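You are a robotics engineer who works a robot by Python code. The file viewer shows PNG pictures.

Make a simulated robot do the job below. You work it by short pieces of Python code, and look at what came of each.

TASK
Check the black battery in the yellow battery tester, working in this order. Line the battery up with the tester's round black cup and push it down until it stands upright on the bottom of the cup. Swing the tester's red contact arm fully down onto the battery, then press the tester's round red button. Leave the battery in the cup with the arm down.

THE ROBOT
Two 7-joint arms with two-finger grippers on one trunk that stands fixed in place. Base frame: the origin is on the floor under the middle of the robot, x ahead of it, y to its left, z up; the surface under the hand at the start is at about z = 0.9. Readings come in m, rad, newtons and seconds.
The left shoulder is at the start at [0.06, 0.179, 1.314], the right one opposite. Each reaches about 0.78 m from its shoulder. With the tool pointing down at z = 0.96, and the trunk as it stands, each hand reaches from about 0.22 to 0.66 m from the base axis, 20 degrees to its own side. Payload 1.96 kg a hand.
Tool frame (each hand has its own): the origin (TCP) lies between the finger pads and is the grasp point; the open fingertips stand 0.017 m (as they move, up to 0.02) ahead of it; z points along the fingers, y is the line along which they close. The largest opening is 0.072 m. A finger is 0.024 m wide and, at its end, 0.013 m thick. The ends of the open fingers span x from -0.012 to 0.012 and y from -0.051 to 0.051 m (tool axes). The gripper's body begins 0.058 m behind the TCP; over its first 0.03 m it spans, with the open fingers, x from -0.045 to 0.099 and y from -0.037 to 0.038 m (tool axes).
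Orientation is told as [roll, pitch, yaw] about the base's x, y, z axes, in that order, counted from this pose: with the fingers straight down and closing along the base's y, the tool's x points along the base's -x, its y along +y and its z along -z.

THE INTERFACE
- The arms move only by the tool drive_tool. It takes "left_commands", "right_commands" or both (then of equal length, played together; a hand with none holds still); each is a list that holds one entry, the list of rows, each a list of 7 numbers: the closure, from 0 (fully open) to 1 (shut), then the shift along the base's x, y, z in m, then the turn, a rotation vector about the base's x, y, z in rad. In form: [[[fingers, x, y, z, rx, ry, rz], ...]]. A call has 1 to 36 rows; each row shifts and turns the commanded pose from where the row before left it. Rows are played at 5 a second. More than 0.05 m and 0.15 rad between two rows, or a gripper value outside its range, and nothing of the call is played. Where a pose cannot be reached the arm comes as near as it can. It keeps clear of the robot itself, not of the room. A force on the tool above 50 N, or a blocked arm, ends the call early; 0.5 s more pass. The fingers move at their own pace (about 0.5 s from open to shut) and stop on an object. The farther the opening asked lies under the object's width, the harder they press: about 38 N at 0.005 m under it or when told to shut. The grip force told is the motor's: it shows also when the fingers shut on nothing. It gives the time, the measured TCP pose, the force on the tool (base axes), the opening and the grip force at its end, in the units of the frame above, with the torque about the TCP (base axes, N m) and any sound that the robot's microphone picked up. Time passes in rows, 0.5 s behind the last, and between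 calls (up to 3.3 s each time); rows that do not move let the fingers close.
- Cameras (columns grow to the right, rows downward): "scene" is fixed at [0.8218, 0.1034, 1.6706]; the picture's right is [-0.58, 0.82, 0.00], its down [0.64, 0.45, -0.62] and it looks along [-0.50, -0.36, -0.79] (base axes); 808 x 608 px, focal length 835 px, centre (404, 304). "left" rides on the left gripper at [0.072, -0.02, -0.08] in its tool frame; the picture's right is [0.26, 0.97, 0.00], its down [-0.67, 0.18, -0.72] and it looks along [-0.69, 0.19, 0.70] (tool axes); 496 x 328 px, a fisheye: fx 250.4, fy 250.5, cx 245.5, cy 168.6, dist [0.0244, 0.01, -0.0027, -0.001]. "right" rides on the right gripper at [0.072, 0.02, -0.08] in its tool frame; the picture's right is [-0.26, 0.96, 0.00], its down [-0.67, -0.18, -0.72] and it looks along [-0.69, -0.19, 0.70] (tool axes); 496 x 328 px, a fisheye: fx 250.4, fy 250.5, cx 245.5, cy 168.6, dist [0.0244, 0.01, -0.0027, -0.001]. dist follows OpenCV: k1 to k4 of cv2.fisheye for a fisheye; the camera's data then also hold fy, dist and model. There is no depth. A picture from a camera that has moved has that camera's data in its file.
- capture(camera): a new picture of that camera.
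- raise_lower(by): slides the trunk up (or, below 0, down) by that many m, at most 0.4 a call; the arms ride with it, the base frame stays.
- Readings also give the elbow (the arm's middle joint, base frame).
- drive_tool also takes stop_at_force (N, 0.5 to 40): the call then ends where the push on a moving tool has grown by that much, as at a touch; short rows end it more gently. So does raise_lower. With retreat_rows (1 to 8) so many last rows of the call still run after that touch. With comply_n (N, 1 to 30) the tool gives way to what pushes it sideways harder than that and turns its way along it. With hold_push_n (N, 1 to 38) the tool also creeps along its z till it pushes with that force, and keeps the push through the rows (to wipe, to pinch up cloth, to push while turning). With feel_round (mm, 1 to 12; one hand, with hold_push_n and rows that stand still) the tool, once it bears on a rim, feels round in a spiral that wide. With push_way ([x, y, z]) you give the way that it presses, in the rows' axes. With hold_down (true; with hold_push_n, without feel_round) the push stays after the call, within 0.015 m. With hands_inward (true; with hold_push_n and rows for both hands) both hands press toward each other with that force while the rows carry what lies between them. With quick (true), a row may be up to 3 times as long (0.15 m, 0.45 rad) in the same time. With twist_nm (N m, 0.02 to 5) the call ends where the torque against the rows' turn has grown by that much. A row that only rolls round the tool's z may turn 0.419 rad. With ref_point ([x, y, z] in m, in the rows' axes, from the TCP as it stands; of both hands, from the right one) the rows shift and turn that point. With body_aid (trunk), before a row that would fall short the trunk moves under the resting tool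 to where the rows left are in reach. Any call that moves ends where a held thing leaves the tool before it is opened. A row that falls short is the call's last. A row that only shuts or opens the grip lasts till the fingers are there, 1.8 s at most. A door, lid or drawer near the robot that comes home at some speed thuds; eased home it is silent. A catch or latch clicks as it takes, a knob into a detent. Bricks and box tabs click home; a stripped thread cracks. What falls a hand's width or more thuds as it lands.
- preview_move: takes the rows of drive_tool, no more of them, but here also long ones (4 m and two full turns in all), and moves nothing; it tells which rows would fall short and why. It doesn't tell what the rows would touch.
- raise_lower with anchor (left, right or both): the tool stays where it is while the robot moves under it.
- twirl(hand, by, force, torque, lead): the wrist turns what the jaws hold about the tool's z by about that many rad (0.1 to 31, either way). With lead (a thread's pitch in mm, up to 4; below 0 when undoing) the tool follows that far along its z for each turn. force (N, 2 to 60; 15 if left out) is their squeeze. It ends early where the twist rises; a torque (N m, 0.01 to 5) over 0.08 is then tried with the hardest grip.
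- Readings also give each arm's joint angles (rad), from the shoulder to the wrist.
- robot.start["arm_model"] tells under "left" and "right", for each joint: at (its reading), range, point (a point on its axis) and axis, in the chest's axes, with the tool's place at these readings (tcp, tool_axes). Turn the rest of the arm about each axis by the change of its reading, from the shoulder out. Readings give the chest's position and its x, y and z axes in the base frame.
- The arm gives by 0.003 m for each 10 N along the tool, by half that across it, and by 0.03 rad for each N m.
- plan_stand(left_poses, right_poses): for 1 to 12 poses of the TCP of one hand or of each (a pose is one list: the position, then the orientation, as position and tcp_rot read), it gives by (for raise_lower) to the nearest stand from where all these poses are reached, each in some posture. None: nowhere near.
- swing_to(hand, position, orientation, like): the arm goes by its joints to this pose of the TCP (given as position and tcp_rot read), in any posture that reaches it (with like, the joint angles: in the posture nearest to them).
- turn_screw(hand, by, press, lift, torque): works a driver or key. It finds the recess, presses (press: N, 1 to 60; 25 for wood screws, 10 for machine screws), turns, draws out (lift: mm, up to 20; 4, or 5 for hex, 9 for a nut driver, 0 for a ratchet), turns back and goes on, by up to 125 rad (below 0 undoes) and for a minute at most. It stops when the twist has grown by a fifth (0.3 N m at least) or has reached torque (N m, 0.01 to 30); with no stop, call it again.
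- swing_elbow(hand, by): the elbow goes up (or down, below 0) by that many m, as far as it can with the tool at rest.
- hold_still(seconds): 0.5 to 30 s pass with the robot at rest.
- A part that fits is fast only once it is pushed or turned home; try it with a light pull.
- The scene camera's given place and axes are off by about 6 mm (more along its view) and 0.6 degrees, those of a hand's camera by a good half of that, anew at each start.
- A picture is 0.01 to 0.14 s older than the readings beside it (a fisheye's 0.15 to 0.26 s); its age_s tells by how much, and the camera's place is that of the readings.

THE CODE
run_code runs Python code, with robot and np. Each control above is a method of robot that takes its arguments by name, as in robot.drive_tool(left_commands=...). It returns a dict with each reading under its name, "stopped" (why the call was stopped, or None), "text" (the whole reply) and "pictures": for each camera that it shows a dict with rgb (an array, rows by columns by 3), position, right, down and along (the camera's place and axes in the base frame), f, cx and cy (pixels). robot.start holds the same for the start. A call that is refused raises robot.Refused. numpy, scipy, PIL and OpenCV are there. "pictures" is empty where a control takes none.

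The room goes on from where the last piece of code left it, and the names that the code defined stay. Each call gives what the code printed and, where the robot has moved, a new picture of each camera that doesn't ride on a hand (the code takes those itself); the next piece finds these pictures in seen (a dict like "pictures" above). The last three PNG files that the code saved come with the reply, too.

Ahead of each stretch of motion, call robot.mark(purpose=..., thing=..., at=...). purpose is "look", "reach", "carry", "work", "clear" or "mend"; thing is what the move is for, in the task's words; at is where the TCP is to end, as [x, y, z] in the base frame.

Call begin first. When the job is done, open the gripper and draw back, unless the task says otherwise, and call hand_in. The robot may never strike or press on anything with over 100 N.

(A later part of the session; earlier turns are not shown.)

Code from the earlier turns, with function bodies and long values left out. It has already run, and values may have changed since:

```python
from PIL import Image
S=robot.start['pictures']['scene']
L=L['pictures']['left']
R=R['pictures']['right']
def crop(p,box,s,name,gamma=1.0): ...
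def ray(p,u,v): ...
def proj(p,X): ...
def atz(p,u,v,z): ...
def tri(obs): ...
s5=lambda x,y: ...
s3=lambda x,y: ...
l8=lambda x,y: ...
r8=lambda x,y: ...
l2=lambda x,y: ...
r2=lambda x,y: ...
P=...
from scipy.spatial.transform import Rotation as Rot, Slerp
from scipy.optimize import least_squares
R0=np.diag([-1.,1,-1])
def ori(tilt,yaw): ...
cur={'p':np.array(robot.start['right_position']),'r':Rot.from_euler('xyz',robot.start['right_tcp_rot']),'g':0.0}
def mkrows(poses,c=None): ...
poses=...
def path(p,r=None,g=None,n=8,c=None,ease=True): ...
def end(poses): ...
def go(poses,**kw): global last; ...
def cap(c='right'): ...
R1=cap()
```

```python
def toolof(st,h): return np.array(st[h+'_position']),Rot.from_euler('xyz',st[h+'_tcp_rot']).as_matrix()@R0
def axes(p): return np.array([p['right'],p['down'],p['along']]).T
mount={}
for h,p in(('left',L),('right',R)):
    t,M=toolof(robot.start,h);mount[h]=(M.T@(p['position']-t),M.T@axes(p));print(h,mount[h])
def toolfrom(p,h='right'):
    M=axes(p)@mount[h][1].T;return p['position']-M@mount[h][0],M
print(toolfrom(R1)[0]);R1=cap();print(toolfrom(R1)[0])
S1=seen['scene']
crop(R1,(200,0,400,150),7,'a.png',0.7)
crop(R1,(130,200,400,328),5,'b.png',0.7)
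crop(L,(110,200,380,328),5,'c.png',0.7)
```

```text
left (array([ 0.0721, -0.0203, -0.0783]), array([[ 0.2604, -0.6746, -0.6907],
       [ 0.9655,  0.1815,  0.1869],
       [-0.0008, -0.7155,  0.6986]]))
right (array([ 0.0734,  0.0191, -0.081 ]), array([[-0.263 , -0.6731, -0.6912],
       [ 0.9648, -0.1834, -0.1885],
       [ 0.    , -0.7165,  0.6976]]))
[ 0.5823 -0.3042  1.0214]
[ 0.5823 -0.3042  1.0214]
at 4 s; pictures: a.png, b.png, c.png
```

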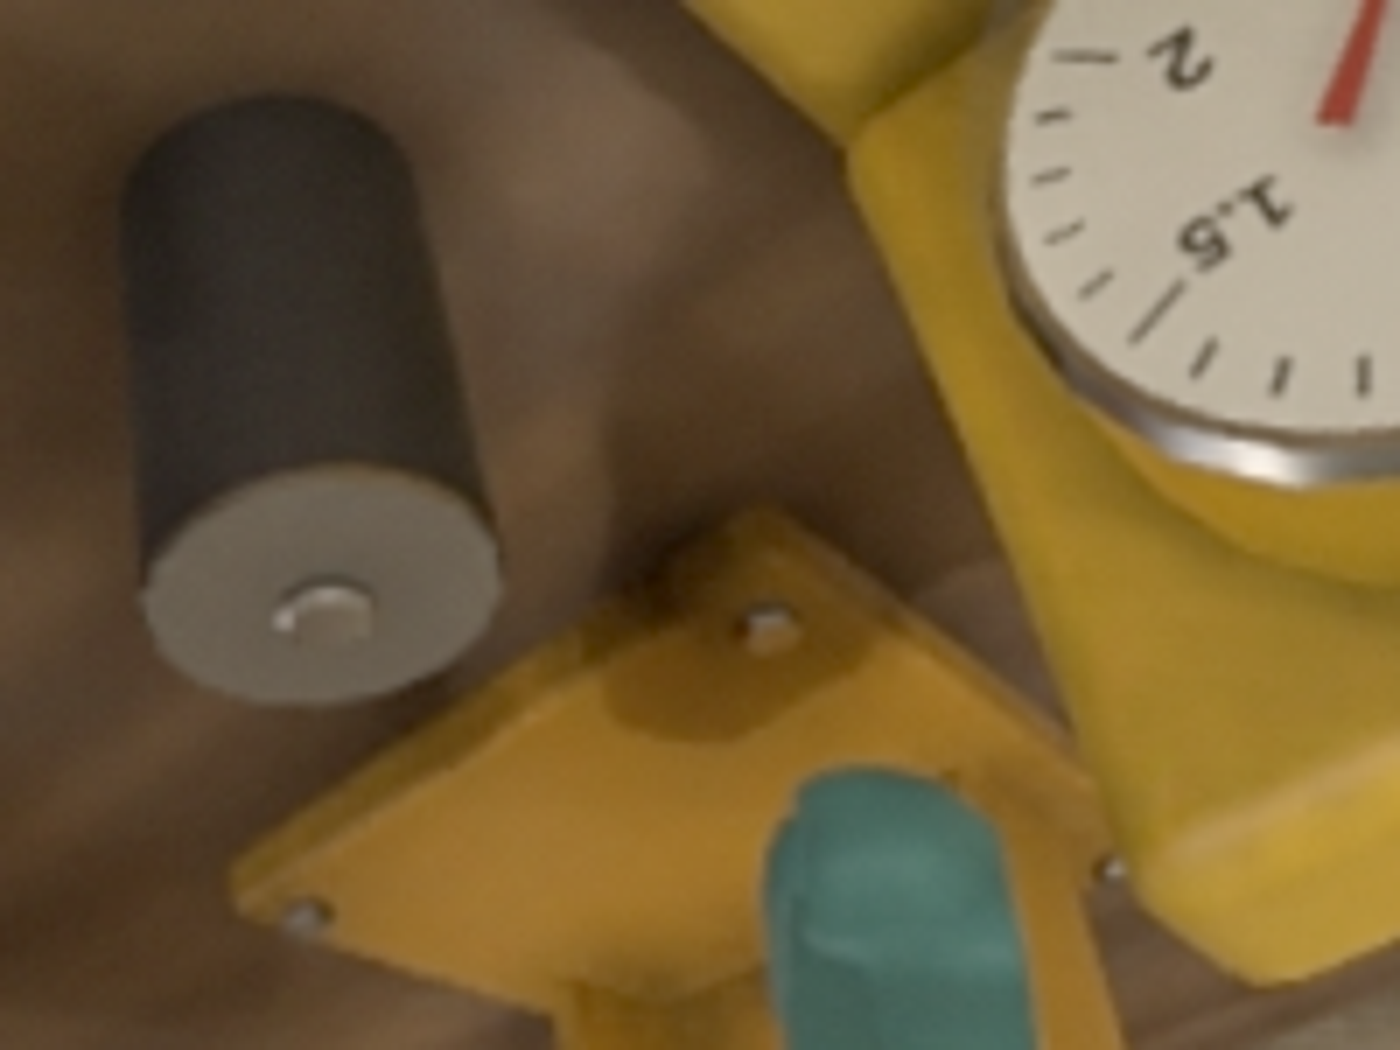

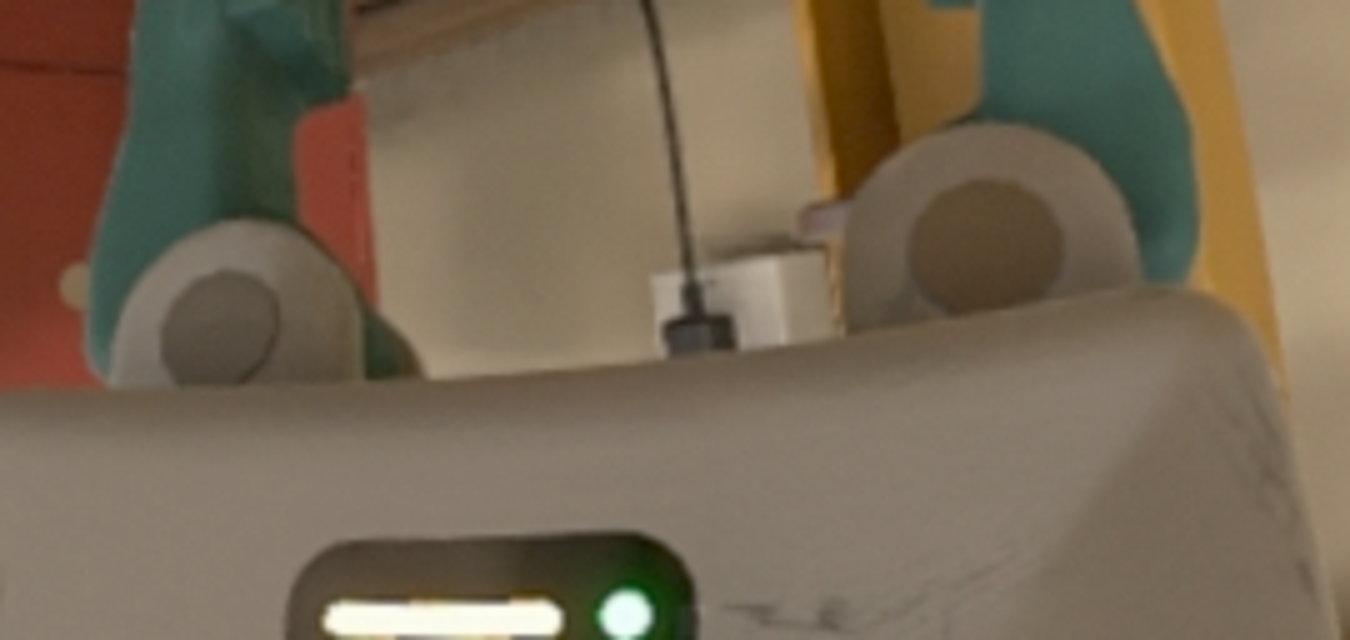

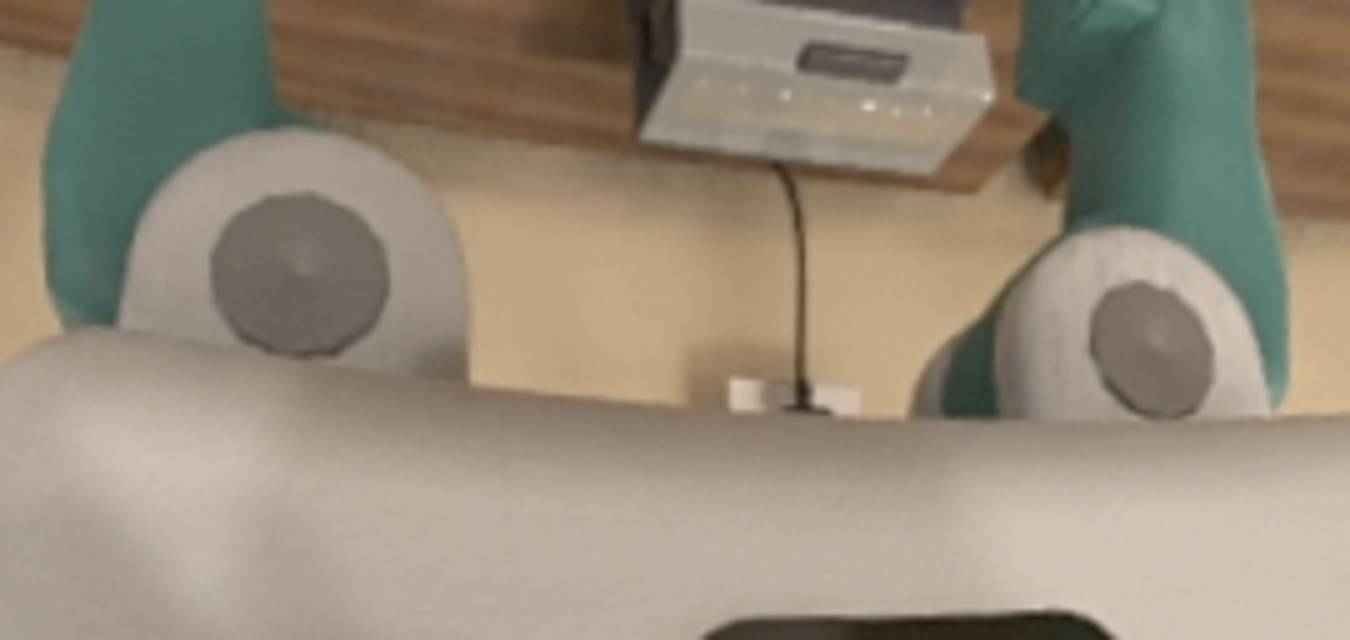

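```python
mount['left']=(np.array([0.072,-0.02,-0.08]),mount['left'][1]);mount['right']=(np.array([0.072,0.02,-0.08]),mount['right'][1])
for p,c in((S,0),(S1,0),(L,1),(R,2),(R1,2)): p['cam']=c
q7=lambda x,y:(R1,200+x/7-.5,y/7-.5)
P['bat'].append(q7(323,590))
P['bolt'].append(q7(768,628));P['bolt2'].append(q7(308,917))
P['bolt3']=[q7(1110,868),l8(388,828),(R,120+677/4-.5,90+427/4-.5),s3(98,1315)]
P['bolt2'][2]=(R,120+455/4-.5,90+322/4-.5)
P['wallFR'].append(q7(1150,875));P['wallBR'].append(q7(1258,980))
P['needle']=[q7(1333,124),l8(452,513)]
P['plug']=[(R1,130+695/5-.5,200+300/5-.5)]
del P['plug']
def corr(p,x):
    e=x[6*p['cam']:6*p['cam']+6];A=axes(p);q=dict(p)
    q['position']=p['position']+A@e[:3];B=A@Rot.from_rotvec(e[3:]).as_matrix()
    q['right'],q['down'],q['along']=B.T;return q
piv=[(R1,'right',-1,130+219/5-.5,200+328/5-.5),(R1,'right',1,130+986/5-.5,200+249/5-.5),(L,'left',-1,110+300/5-.5,200+274/5-.5),(L,'left',1,110+1152/5-.5,200+349/5-.5)]
tl,Ml=toolfrom(L,'left');tr,Mr=toolfrom(R)
tips=[(S,tl+Ml@[0,-0.044,0.010],610+165/6,70+705/6),(S,tl+Ml@[0,0.044,0.010],610+838/6,70+990/6),(S,tr+Mr@[0,-0.044,0.010],200+288/6,695/6),(S,tr+Mr@[0,0.044,0.010],200+742/6,910/6)]
def BA():
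    keys=list(P);X0=np.concatenate([np.zeros(18),[0.012,0.024,-0.055]]+[tri(P[k])[0] for k in keys])
    sig=np.array([.004,.004,.007,.007,.007,.007]+[.002,.002,.003,.005,.005,.005]*2)
    def f(x):
        r=list(x[:18]/sig);cc={}
        def C(p):
            if id(p) not in cc: cc[id(p)]=corr(p,x)
            return cc[id(p)]
        for i,k in enumerate(keys):
            w=1.5 if k.startswith(('wall','base')) else 0.5
            for p,u,v in P[k]: r+=list((proj(C(p),x[21+3*i:24+3*i])-[u,v])/w)
        for p,h,s,u,v in piv:
            t,M=toolfrom(p,h);r+=list((proj(C(p),t+M@(x[18:21]*[1,s,1]))-[u,v])/0.6)
        for p,X,u,v in tips: r+=list((proj(C(p),X)-[u,v])/3)
        return np.array(r)
    o=least_squares(f,X0,loss='soft_l1',x_scale=0.01)
    print('cost',o.cost,len(o.fun));print(o.x[:18].reshape(3,6),o.x[18:21]);print(o.fun[-16:])
    return o.x[:18],{k:o.x[21+3*i:24+3*i] for i,k in enumerate(keys)}
E,W=BA()
for k in W: print(k,W[k],[np.round(proj(corr(p,E),W[k])-[u,v],1) for p,u,v in P[k]])
c=corr(R1,E)
for uv in[(143,603),(502,573),(340,467),(310,706)]:
    X=atz(c,*q7(*uv)[1:],W['bat'][2]);print(X,np.linalg.norm(X-W['bat']))
for z in (0.895,0.9,0.905):
    X=atz(c,*q7(268,95)[1:],z);print(z,X,np.linalg.norm((X-W['bat'])[:2]))
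print(toolfrom(R1)[0])
```

```text
cost 20.19115849692247 178
[[ 0.0006 -0.0016 -0.0147  0.0028 -0.0009  0.005 ]
 [-0.0024  0.0002  0.0015 -0.0103  0.0028 -0.0003]
 [-0.0019 -0.001  -0.0079  0.0011 -0.004  -0.003 ]] [ 0.0079  0.0254 -0.0531]
[-0.1882  0.5345 -0.0111 -0.3986  0.1061 -0.2111 -0.1653  0.2265  0.7517
 -0.3697  0.0313 -0.2861  0.4632  0.1865  0.3962  0.5495]
bat [ 0.5968 -0.3157  0.9605] [array([-0.2, -0.1]), array([ 0. , -0.4]), array([ 0.3, -0.3]), array([0.1, 0.1])]
btn [ 0.564  -0.2242  0.931 ] [array([-0.1,  0.1]), array([-0.3, -0.1]), array([ 0.2, -0. ])]
cup [ 0.5743 -0.1534  0.9467] [array([-0.4, -0. ]), array([ 0.1, -0.2]), array([ 0.8, -0.2])]
armtipR [ 0.6082 -0.1628  1.06  ] [array([-0.1,  0. ]), array([-0.1, -0.3]), array([0.2, 0.1])]
armtipL [ 0.6081 -0.1442  1.0606] [array([0.2, 0.1]), array([-1.1,  0.3]), array([-0.1, -0.2])]
bolt [ 0.6916 -0.321   0.9175] [array([-0.1, -0.1]), array([0.7, 0.8]), array([0.3, 0.1]), array([-0.3, -0.2])]
bolt2 [ 0.691  -0.4206  0.918 ] [array([ 0., -0.]), array([0.6, 0.3]), array([-0.1, -0.1]), array([-0.1,  0. ])]
baseFR [ 0.5323 -0.2612  0.9191] [array([-0.4,  0.1]), array([-0.4, -1.1]), array([0.8, 0.2])]
baseFL [ 0.5325 -0.1167  0.9204] [array([ 0.1, -0. ]), array([-0.1,  0.1])]
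wallFR [ 0.6228 -0.2605  1.0101] [array([-0.2,  0.4]), array([-0.7, -1.1]), array([ 1.1, -0.5]), array([-0. ,  0.3])]
wallFL [ 0.6221 -0.1176  1.0112] [array([0., 0.]), array([-0.1,  0.1])]
wallBR [ 0.6464 -0.2605  1.0118] [array([-0.8, -0.8]), array([-0.,  0.]), array([0.3, 0.2]), array([ 0.3, -0.6])]
wallBL [ 0.6448 -0.1157  1.0116] [array([-0., -0.]), array([ 0.1, -0.1])]
can [ 0.4724 -0.3489  1.0222] [array([0.1, 0. ]), array([-0.1,  0.1])]
can2 [ 0.4569 -0.4591  1.0222] [array([0.1, 0.1]), array([-0.2,  0.1])]
t1 [ 0.4785 -0.05    0.9636] [array([ 0. , -0.2]), array([ 0.5, -0.1]), array([-0.3,  0.4])]
t2 [ 0.5305 -0.049   0.9636] [array([ 0.2, -0. ]), array([-0.3,  0.3])]
t3 [0.4762 0.0289 0.9637] [array([0.1, 0. ]), array([-0.2, -0.2]), array([0. , 0.2])]
t4 [0.528  0.0309 0.9628] [array([-0.1, -0. ]), array([0.1, 0.1]), array([ 0. , -0.1])]
stud [ 0.6058 -0.1546  1.0307] [array([-0. ,  0.1]), array([-0. , -0.1])]
hingeR [ 0.614  -0.168   0.9917] [array([-0. ,  0.1]), array([-0. , -0.1])]
hingeL [ 0.6131 -0.1403  0.992 ] [array([-0. ,  0.1]), array([-0. , -0.1])]
armbaseR [ 0.612  -0.1636  0.993 ] [array([ 0. , -0.3]), array([0.1, 0.2])]
armbaseL [ 0.6128 -0.1439  0.9921] [array([-0. ,  0.2]), array([-0. , -0.2])]
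bolt3 [ 0.8113 -0.3214  0.9175] [array([0.1, 0.1]), array([-0.1,  0. ]), array([-0.8, -0. ]), array([0.1, 0.1])]
needle [ 0.5984 -0.2221  0.979 ] [array([-0., -0.]), array([-0. ,  0.1])]
[ 0.5838 -0.3263  0.9605] 0.01674599490850704
[ 0.6089 -0.3042  0.9605] 0.016740454893608026
[ 0.5869 -0.3023  0.9605] 0.01674141714454726
[ 0.6079 -0.3305  0.9605] 0.018463001165420566
0.895 [ 0.5907 -0.3076  0.895 ] 0.010139840646208499
0.9 [ 0.5882 -0.3052  0.9   ] 0.013585229449772727
0.905 [ 0.5856 -0.3028  0.905 ] 0.01704814941357765
[ 0.5804 -0.304   1.0217]
at 4 s; pictures: none, as the robot has not moved
```

```python
cur['p']=toolfrom(R1)[0]
G=np.array([0.5968,-0.3156,0.9535])
robot.mark(purpose='reach',thing='black battery',at=G.tolist())
go(path(G,n=6))
R2=cap();R2['cam']=2;print(toolfrom(R2)[0]);crop(R2,(0,0,496,328),3,'a.png',0.7)
c=corr(R2,E);t,M=toolfrom(R2)
print(proj(c,W['bat'])*3,proj(c,t)*3,proj(c,t+M@[0,.029,0])*3,proj(c,t-M@[0,.029,0])*3)
```

```text
time: 5.2
right_position: [0.5957, -0.3155, 0.9534]
right_tcp_rot: [-0.004, -0.436, -0.608]
right_ft_force: [0.6, -1.1, 0.0]
right_wrist_torque: [0.01, 0.03, 0.02]
right_width: 0.0588
right_gripper_force: 0.1
right_joint angles: [0.016, 1.293, -0.26, 1.255, 0.08, 0.227, 0.494]
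right_elbow: [0.329, -0.1905, 1.3557]
right joints allow a turn about the tool's z of: [3.142, -4.363]
chest position: [0.0021, -0.0012, 1.3131]
stopped: None
[ 0.5954 -0.3149  0.9527]
[757.9095 529.6961] [749.5761 479.5489] [933.7159 444.4264] [580.0004 512.702 ]
at 5 s; pictures: scene, a.png
```

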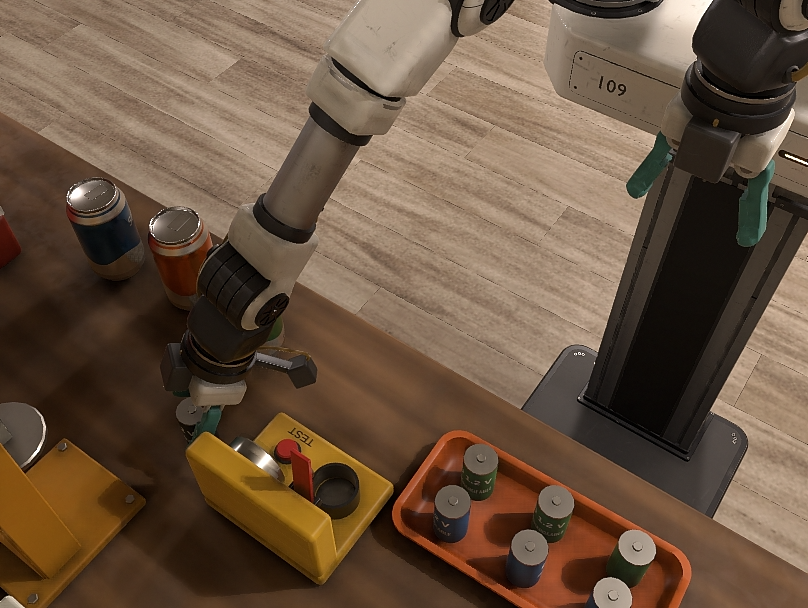

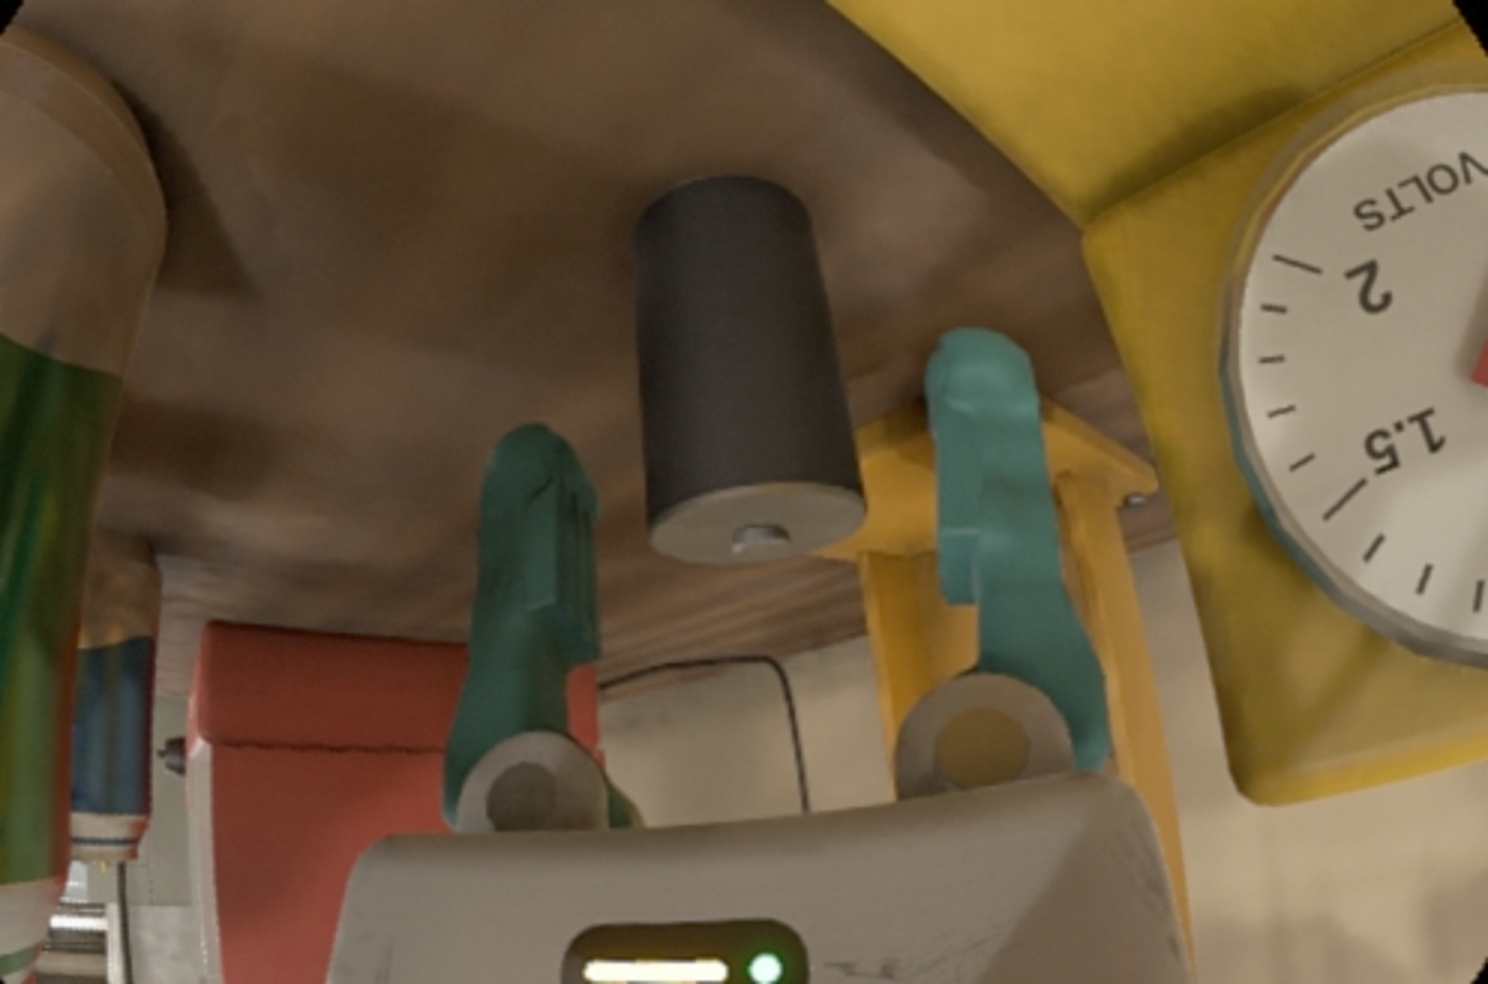

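```python
go([(g,cur['p'],cur['r']) for g in (0.45,0.7,1.0)])
R3=cap();R3['cam']=2;print(toolfrom(R3)[0]);crop(R3,(0,0,496,328),3,'a.png',0.7)
```

```text
time: 6.6
right_position: [0.5957, -0.3157, 0.9535]
right_tcp_rot: [-0.005, -0.433, -0.608]
right_ft_force: [0.1, 0.3, 0.2]
right_mean force: [0.22, 0.16, 0.44]
right_wrist_torque: [-0.04, -0.02, 0.01]
right_width: 0.0322
right_gripper_force: 37.4
right_joint angles: [0.017, 1.293, -0.258, 1.253, 0.08, 0.23, 0.492]
right_elbow: [0.329, -0.1905, 1.3557]
right joints allow a turn about the tool's z of: [3.142, -4.363]
chest position: [0.0021, -0.0011, 1.3131]
stopped: None
[ 0.5949 -0.3164  0.9528]
at 7 s; pictures: scene, a.png
```

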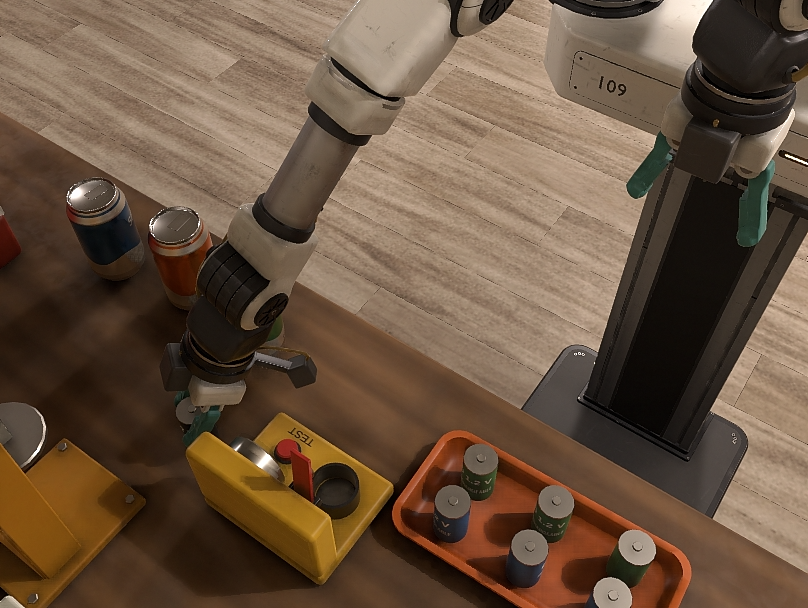

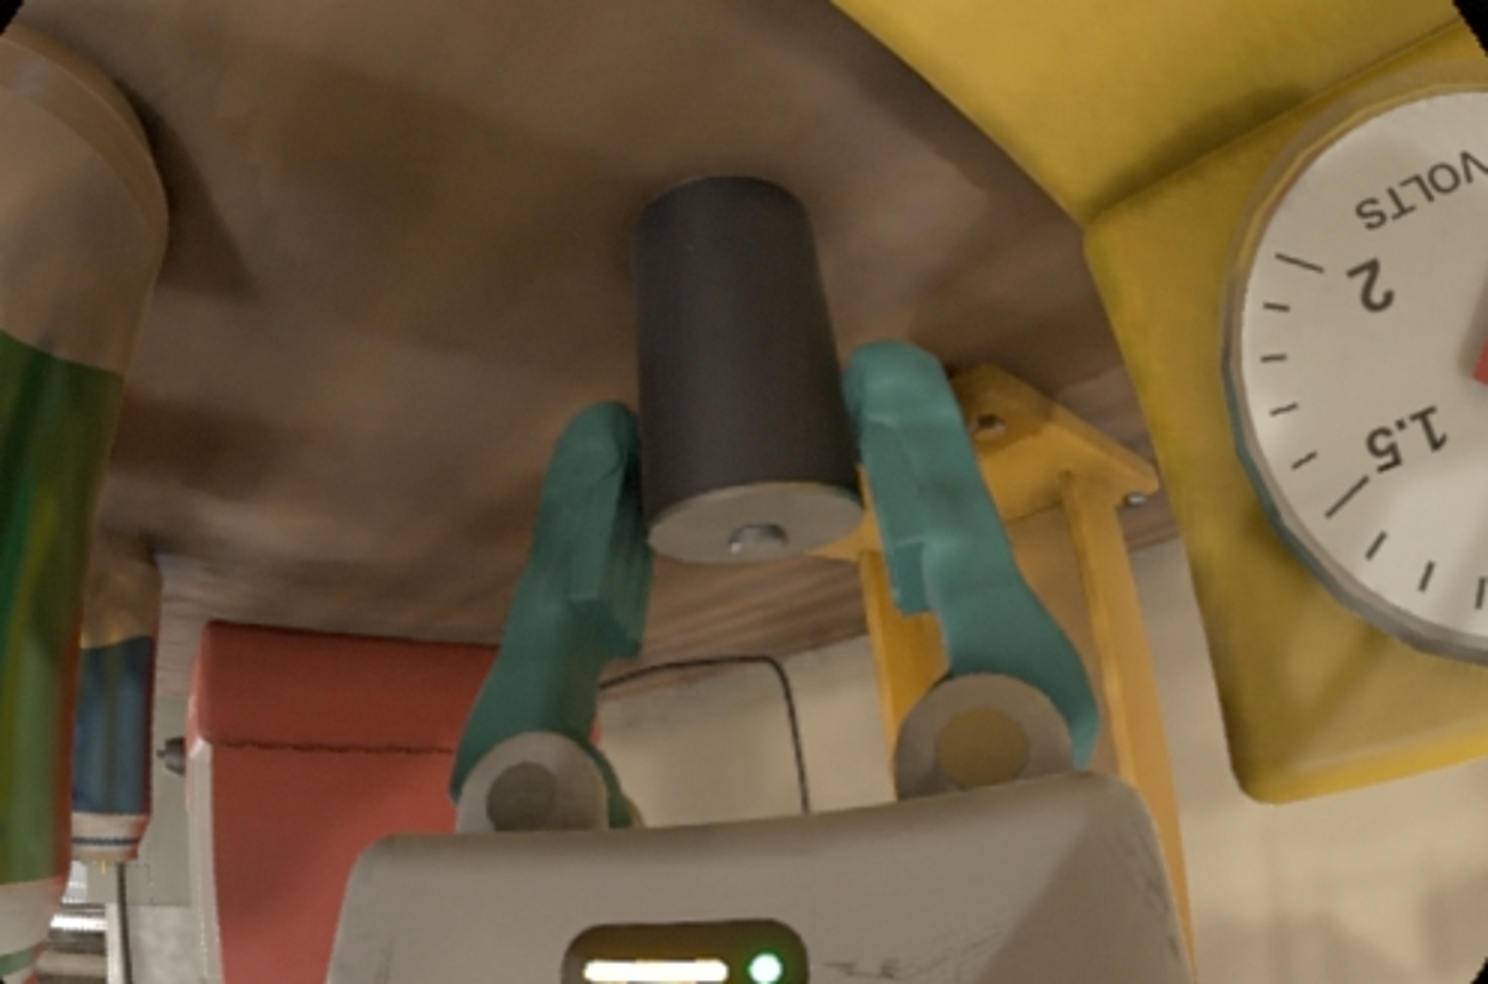

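```python
from math import comb
def bez(ctrl,n):
    ctrl=np.array(ctrl,float);m=len(ctrl)-1
    ts=np.linspace(0,1,400);B=sum(np.outer(comb(m,i)*ts**i*(1-ts)**(m-i),ctrl[i]) for i in range(m+1))
    d=np.r_[0,np.cumsum(np.linalg.norm(np.diff(B,axis=0),axis=1))];d/=d[-1]
    t=np.arange(1,n+1)/n;s=t*t*(3-2*t)
    return np.array([np.interp(s,d,B[:,k]) for k in range(3)]).T,s
sm=lambda x:(lambda t:t*t*(3-2*t))(np.clip(x,0,1))
cur['p']=np.array([0.5957,-0.3156,0.9533])
pts,ss=bez([cur['p'],[0.592,-0.315,1.03],[0.555,-0.29,1.04],[0.555,-0.17,1.04],[0.572,-0.1537,1.015]],14)
poses=[(1.0,p,ori(25,-35+35*sm((s-0.2)/0.8))) for p,s in zip(pts,ss)]
print(pts,np.abs(np.array(mkrows(poses))).max(0))
robot.mark(purpose='carry',thing='black battery',at=[0.573,-0.1537,0.972])
go(poses)
R4=cap();R4['cam']=2;print(toolfrom(R4)[0]);crop(R4,(0,0,496,328),3,'a.png',0.7)
L4=robot.capture(camera='left')['pictures']['left'];L4['cam']=1;crop(L4,(30,70,170,190),8,'b.png',0.7)
```

```text
[[ 0.5955 -0.3156  0.9565]
 [ 0.5947 -0.3152  0.9656]
 [ 0.5927 -0.3138  0.9793]
 [ 0.5884 -0.3094  0.996 ]
 [ 0.5815 -0.2988  1.0124]
 [ 0.5739 -0.2811  1.0242]
 [ 0.5678 -0.2591  1.0306]
 [ 0.564  -0.2359  1.033 ]
 [ 0.5623 -0.2132  1.0328]
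 [ 0.5625 -0.1926  1.0306]
 [ 0.5643 -0.1752  1.0269]
 [ 0.5673 -0.1625  1.022 ]
 [ 0.5705 -0.1555  1.0172]
 [ 0.572  -0.1537  1.015 ]] [1.     0.0076 0.0232 0.0167 0.     0.     0.1195]
time: 9.9
right_position: [0.5723, -0.154, 1.0142]
right_tcp_rot: [-0.002, -0.438, -0.003]
right_ft_force: [-1.0, -0.7, -2.2]
right_wrist_torque: [0.01, -0.01, -0.03]
right_width: 0.0322
right_gripper_force: 37.3
right_joint angles: [-0.079, 0.967, -0.023, 1.642, -0.117, 0.094, 0.185]
right_elbow: [0.3012, -0.1613, 1.4413]
right joints allow a turn about the tool's z of: [4.014, -4.189]
chest position: [0.0021, -0.0009, 1.3131]
stopped: None
[ 0.5715 -0.154   1.0138]
at 10 s; pictures: scene, a.png, b.png
```

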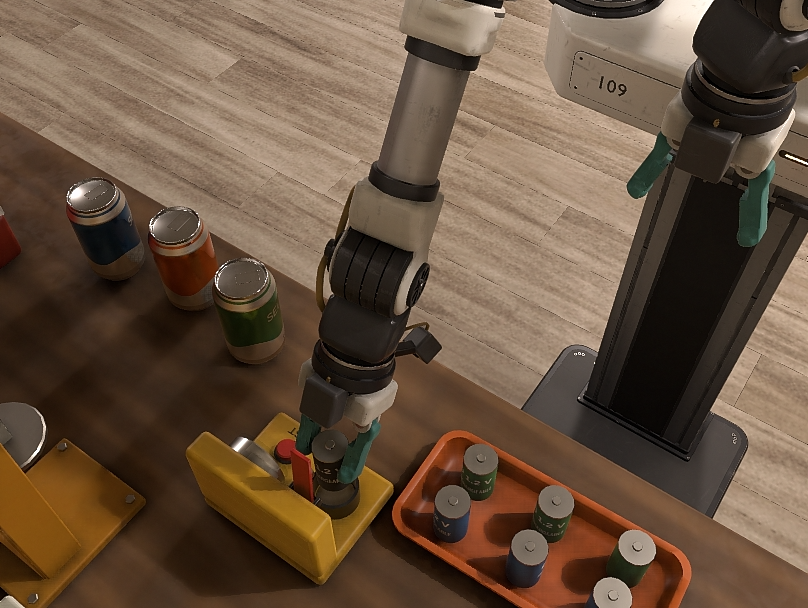

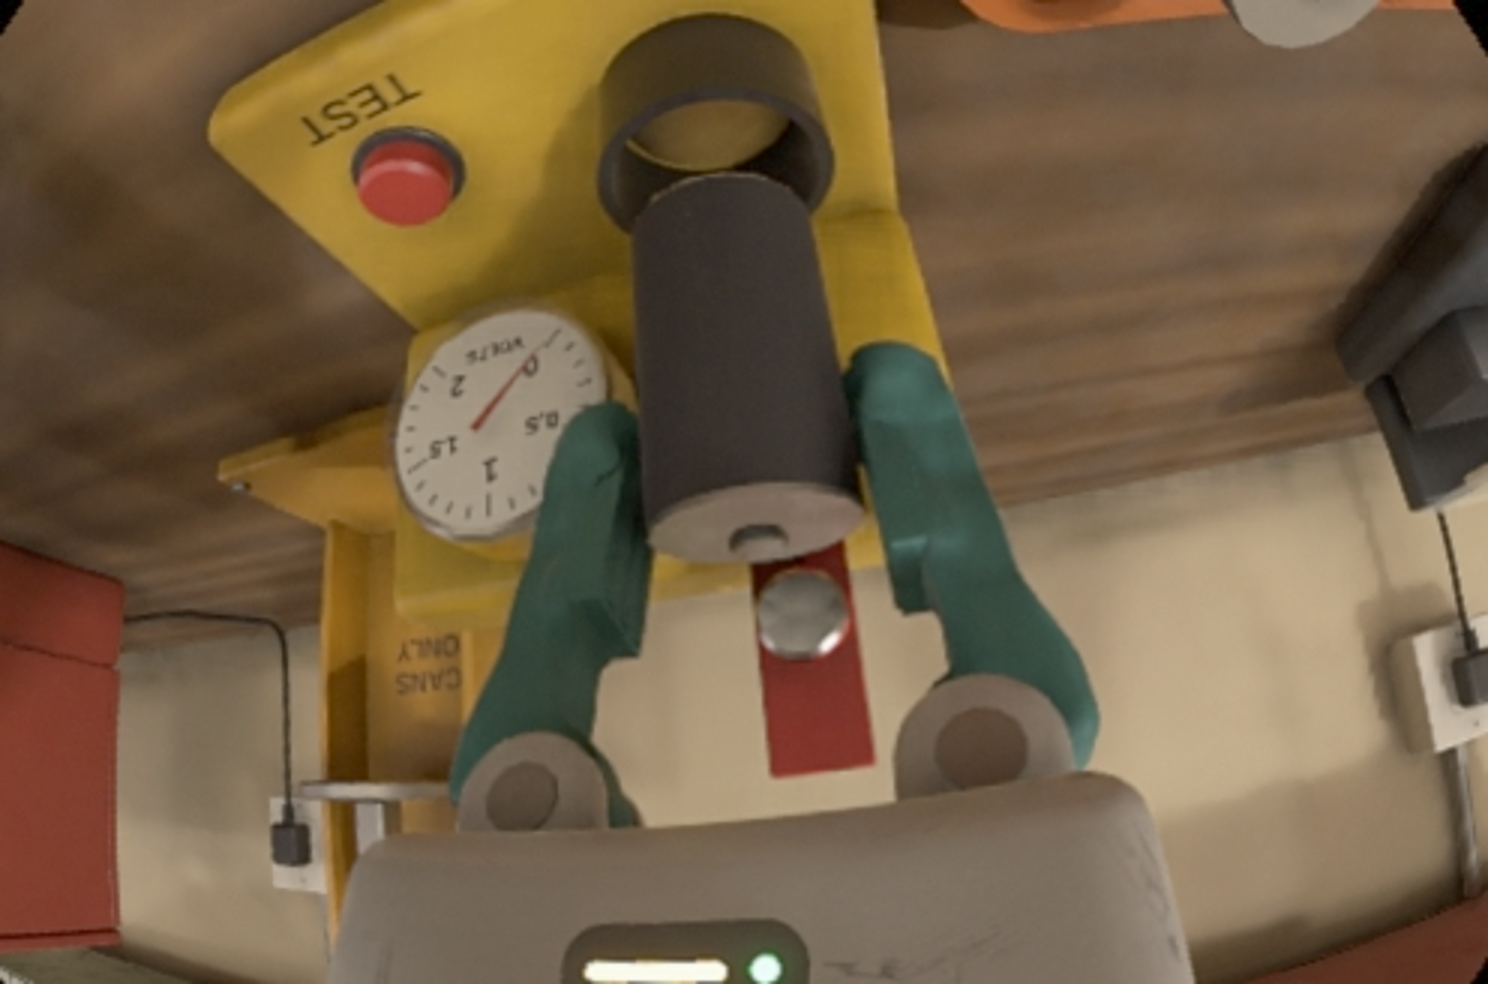

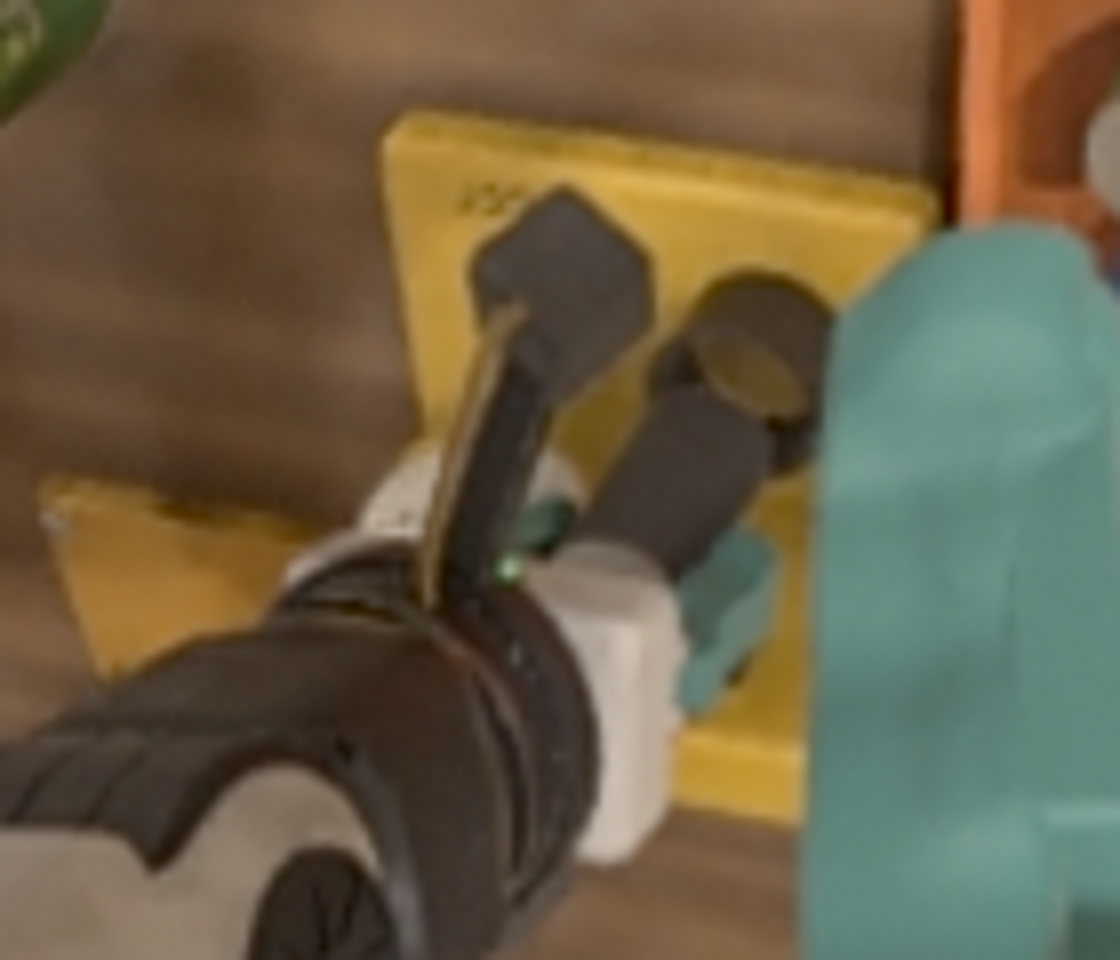

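```python
S4=seen['scene'];S4['cam']=0
from PIL import ImageDraw
def circ(c,r,n=36): a=np.linspace(0,2*np.pi,n,endpoint=False);return np.array(c)+r*np.c_[np.cos(a),np.sin(a),0*a]
def over(p,box,s,name,sets,gamma=0.6):
    crop(p,box,s,name,gamma);im=Image.open(name);d=ImageDraw.Draw(im);c=corr(p,E);o=0 if p['cam']==0 else .5
    for X,col in sets:
        for x in X:
            u,v=(proj(c,x)+o-box[:2])*s;d.ellipse([u-2,v-2,u+2,v+2],fill=col)
    im.save(name)
f3=lambda p,x,y:(p,x/3-.5,y/3-.5)
P['bat'].append(f3(R2,757,524))
P['bolt'].append(f3(R3,989,423));P['bolt3'].append(f3(R2,1135,499));P['bolt2'].append(f3(R4,241,486))
P['btn'].append(f3(R4,405,191));P['armtipR'].append(f3(R4,772,777));P['armtipL'].append(f3(R4,875,766));P['needle']+= [f3(R4,475,428)]
P['stud'].append(f3(R4,802,613))
P['held']=[(S4,330,445),f3(R4,756,524)]
E,W=BA()
for k in W: print(k,W[k],[np.round(proj(corr(p,E),W[k])-[u,v],1) for p,u,v in P[k]])
sets=[(circ(W['cup'],0.0225),'cyan'),(circ(W['cup'],0.0195),'cyan'),(circ(W['cup']-[0,0,.026],0.0225),'blue'),(circ(W['held'],0.0166),'lime'),(circ(W['held']-[0,0,0.058],0.0166),'red')]
over(R4,(180,0,310,200),7,'a.png',sets);over(S4,(285,415,385,525),11,'b.png',sets);over(S,(300,450,375,525),12,'c.png',sets[:3])
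```

```text
cost 33.96559968126735 200
[[ 0.0007 -0.0013 -0.016   0.0027 -0.0019  0.0048]
 [-0.0011 -0.      0.0021 -0.006   0.0007 -0.0025]
 [-0.003  -0.0013 -0.0066  0.0018 -0.004  -0.0065]] [ 0.0114  0.024  -0.0536]
[-0.196   0.0952  0.1729 -0.0812  0.2823 -0.6393 -0.1739  0.8731  0.8387
 -0.443   0.0524 -0.388   0.7922  0.1608  0.6746  0.4998]
bat [ 0.5972 -0.3179  0.9582] [array([-0.5, -0.2]), array([-0.1, -0.5]), array([-0.2, -0.3]), array([ 0. , -0.7]), array([0.2, 0.2])]
btn [ 0.5643 -0.2255  0.9289] [array([-0.1,  0.1]), array([-0.3,  0. ]), array([0.3, 0. ]), array([-0. , -0.1])]
cup [ 0.5744 -0.1545  0.9441] [array([-0.4, -0. ]), array([ 0.1, -0.2]), array([ 0.8, -0.2])]
armtipR [ 0.6083 -0.1642  1.0581] [array([-0.3, -0.3]), array([-0.6, -0.4]), array([-0. ,  0.2]), array([ 0.5, -0.2])]
armtipL [ 0.6083 -0.1449  1.0586] [array([0.3, 0.3]), array([-1.3,  0.2]), array([-0. , -0.1]), array([-0.1,  0. ])]
bolt [ 0.6925 -0.3228  0.9144] [array([0. , 0.1]), array([0.9, 0.7]), array([ 0.1, -0.1]), array([-0.2, -1. ]), array([-0.2,  0.9])]
bolt2 [ 0.6917 -0.4229  0.9159] [array([-0. , -0.4]), array([0.7, 0.3]), array([-0.6, -0.1]), array([-0.1, -0.3]), array([0.7, 0.1])]
baseFR [ 0.5324 -0.2627  0.9168] [array([-0.4,  0. ]), array([-0.3, -1. ]), array([0.8, 0.1])]
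baseFL [ 0.5325 -0.1176  0.9177] [array([ 0.1, -0. ]), array([-0.1,  0.1])]
wallFR [ 0.6233 -0.262   1.0086] [array([-0.4,  0.1]), array([-1., -1.]), array([ 0.9, -0.2]), array([ 0.1, -0. ])]
wallFL [ 0.6223 -0.1184  1.0087] [array([0.1, 0. ]), array([-0.1,  0.1])]
wallBR [ 0.6469 -0.2619  1.0102] [array([-0.8, -1. ]), array([-0.3,  0.1]), array([0.2, 0.5]), array([ 0.5, -0.9])]
wallBL [ 0.6451 -0.1166  1.0091] [array([0., 0.]), array([-0.,  0.])]
can [ 0.4726 -0.3504  1.0209] [array([0.1, 0. ]), array([-0.1,  0.1])]
can2 [ 0.4574 -0.4606  1.0213] [array([0.1, 0.1]), array([-0.2,  0.2])]
t1 [ 0.4781 -0.0507  0.961 ] [array([-0. , -0.1]), array([ 0.4, -0.2]), array([-0.1,  0.4])]
t2 [ 0.5303 -0.0497  0.9608] [array([ 0.2, -0. ]), array([-0.3,  0.2])]
t3 [0.4757 0.0286 0.9608] [array([0.1, 0.1]), array([-0.4, -0.3]), array([0.2, 0.1])]
t4 [0.5276 0.0306 0.9599] [array([-0.1,  0. ]), array([0., 0.]), array([ 0.2, -0.1])]
stud [ 0.6069 -0.1548  1.0277] [array([0.4, 0.1]), array([ 0.1, -0. ]), array([-0.1,  0. ])]
hingeR [ 0.6144 -0.1688  0.9892] [array([-0. ,  0.1]), array([-0. , -0.1])]
hingeL [ 0.6135 -0.1411  0.9893] [array([-0. ,  0.1]), array([-0. , -0.1])]
armbaseR [ 0.6124 -0.1645  0.9905] [array([ 0. , -0.3]), array([0.1, 0.2])]
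armbaseL [ 0.6132 -0.1447  0.9895] [array([-0. ,  0.2]), array([-0. , -0.2])]
bolt3 [ 0.8127 -0.3228  0.9149] [array([ 0.4, -0.2]), array([-0. ,  0.2]), array([-1. ,  0.1]), array([0.4, 0.3]), array([-1.3,  0.6])]
needle [ 0.5997 -0.2236  0.9761] [array([-0.4, -0.3]), array([0. , 0.3]), array([0.4, 1.1])]
held [ 0.5722 -0.1552  1.02  ] [array([0.1, 0.1]), array([-0.1,  0. ])]
at 10 s; pictures: a.png, b.png, c.png
```

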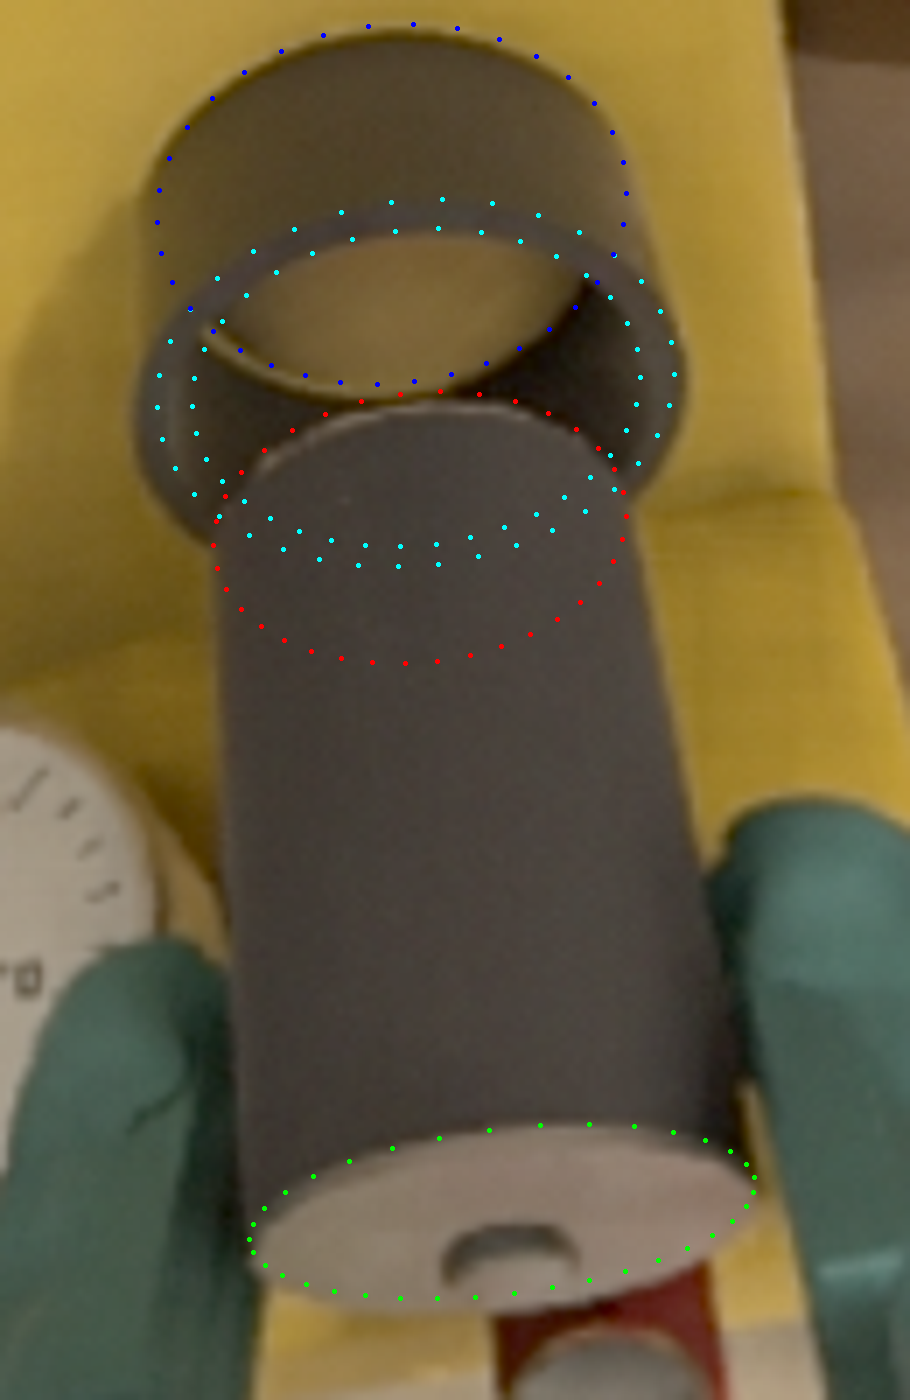

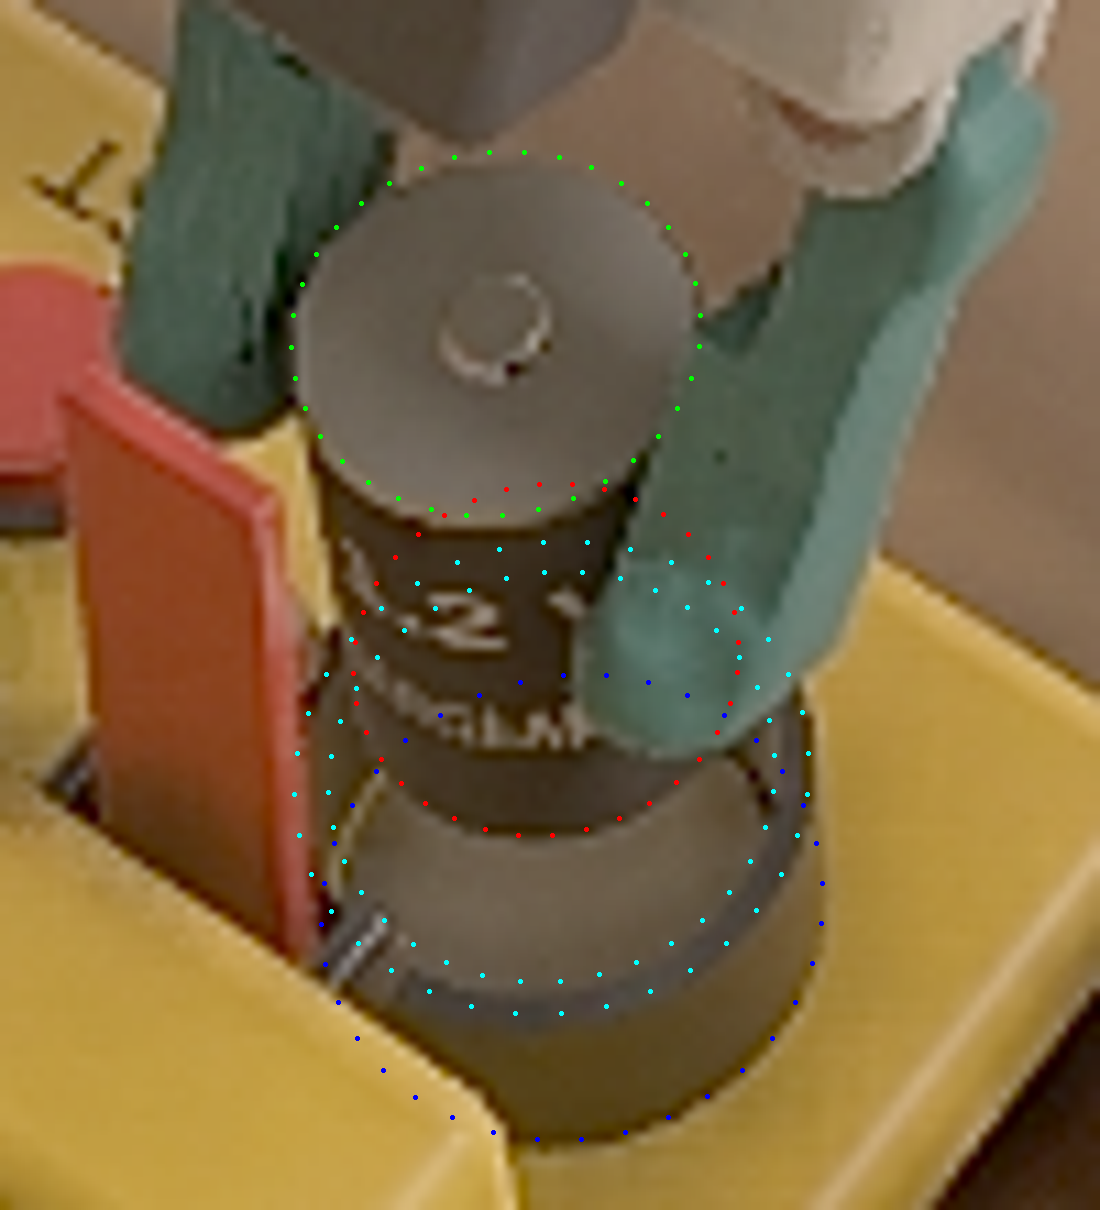

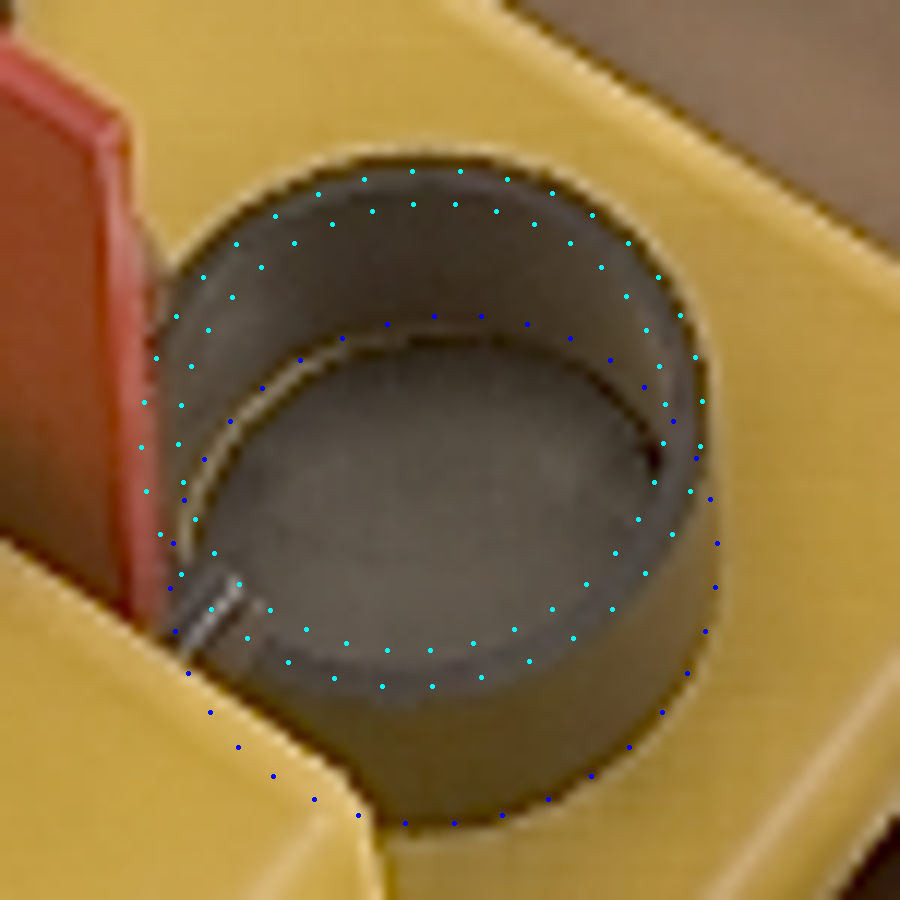

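```python
p0=cur['p'].copy()
dz=np.cumsum([.004,.005,.005,.005,.005,.005,.004,.003,.003,.002,.002,.002,.002,.002,.002])
poses=[(1.0,p0+np.array([0.0025,0.0004,0])*min(1,d/0.012)-[0,0,d],cur['r']) for d in dz]
robot.mark(purpose='carry',thing='black battery',at=[0.5745,-0.1533,0.971])
go(poses,stop_at_force=6)
R5=cap();R5['cam']=2;print(toolfrom(R5)[0]);crop(R5,(0,0,496,328),3,'a.png',0.7)
S5=cap('scene');S5['cam']=0;crop(S5,(270,415,390,535),9,'b.png',0.7)
```

```text
time: 13.1
right_position: [0.5744, -0.1544, 0.9727]
right_tcp_rot: [-0.002, -0.438, -0.003]
right_ft_force: [0.5, 0.5, 0.4]
right_wrist_torque: [-0.05, -0.03, 0.0]
right_width: 0.0322
right_gripper_force: 37.7
right_joint angles: [-0.084, 1.1, -0.031, 1.555, -0.112, 0.049, 0.188]
right_elbow: [0.3154, -0.1614, 1.4055]
right joints allow a turn about the tool's z of: [4.014, -4.189]
chest position: [0.002, -0.0008, 1.313]
stopped in row 13 (right hand): the force on the tool changed by as much as was asked; the commanded pose now lies on the row's line, as far along as the tool got
stopped: stopped in row 13 (right hand): the force on the tool changed by as much as was asked; the commanded pose now lies on the row's line, as far along as the tool got
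[ 0.5736 -0.1538  0.9731]
at 13 s; pictures: scene, a.png, b.png
```

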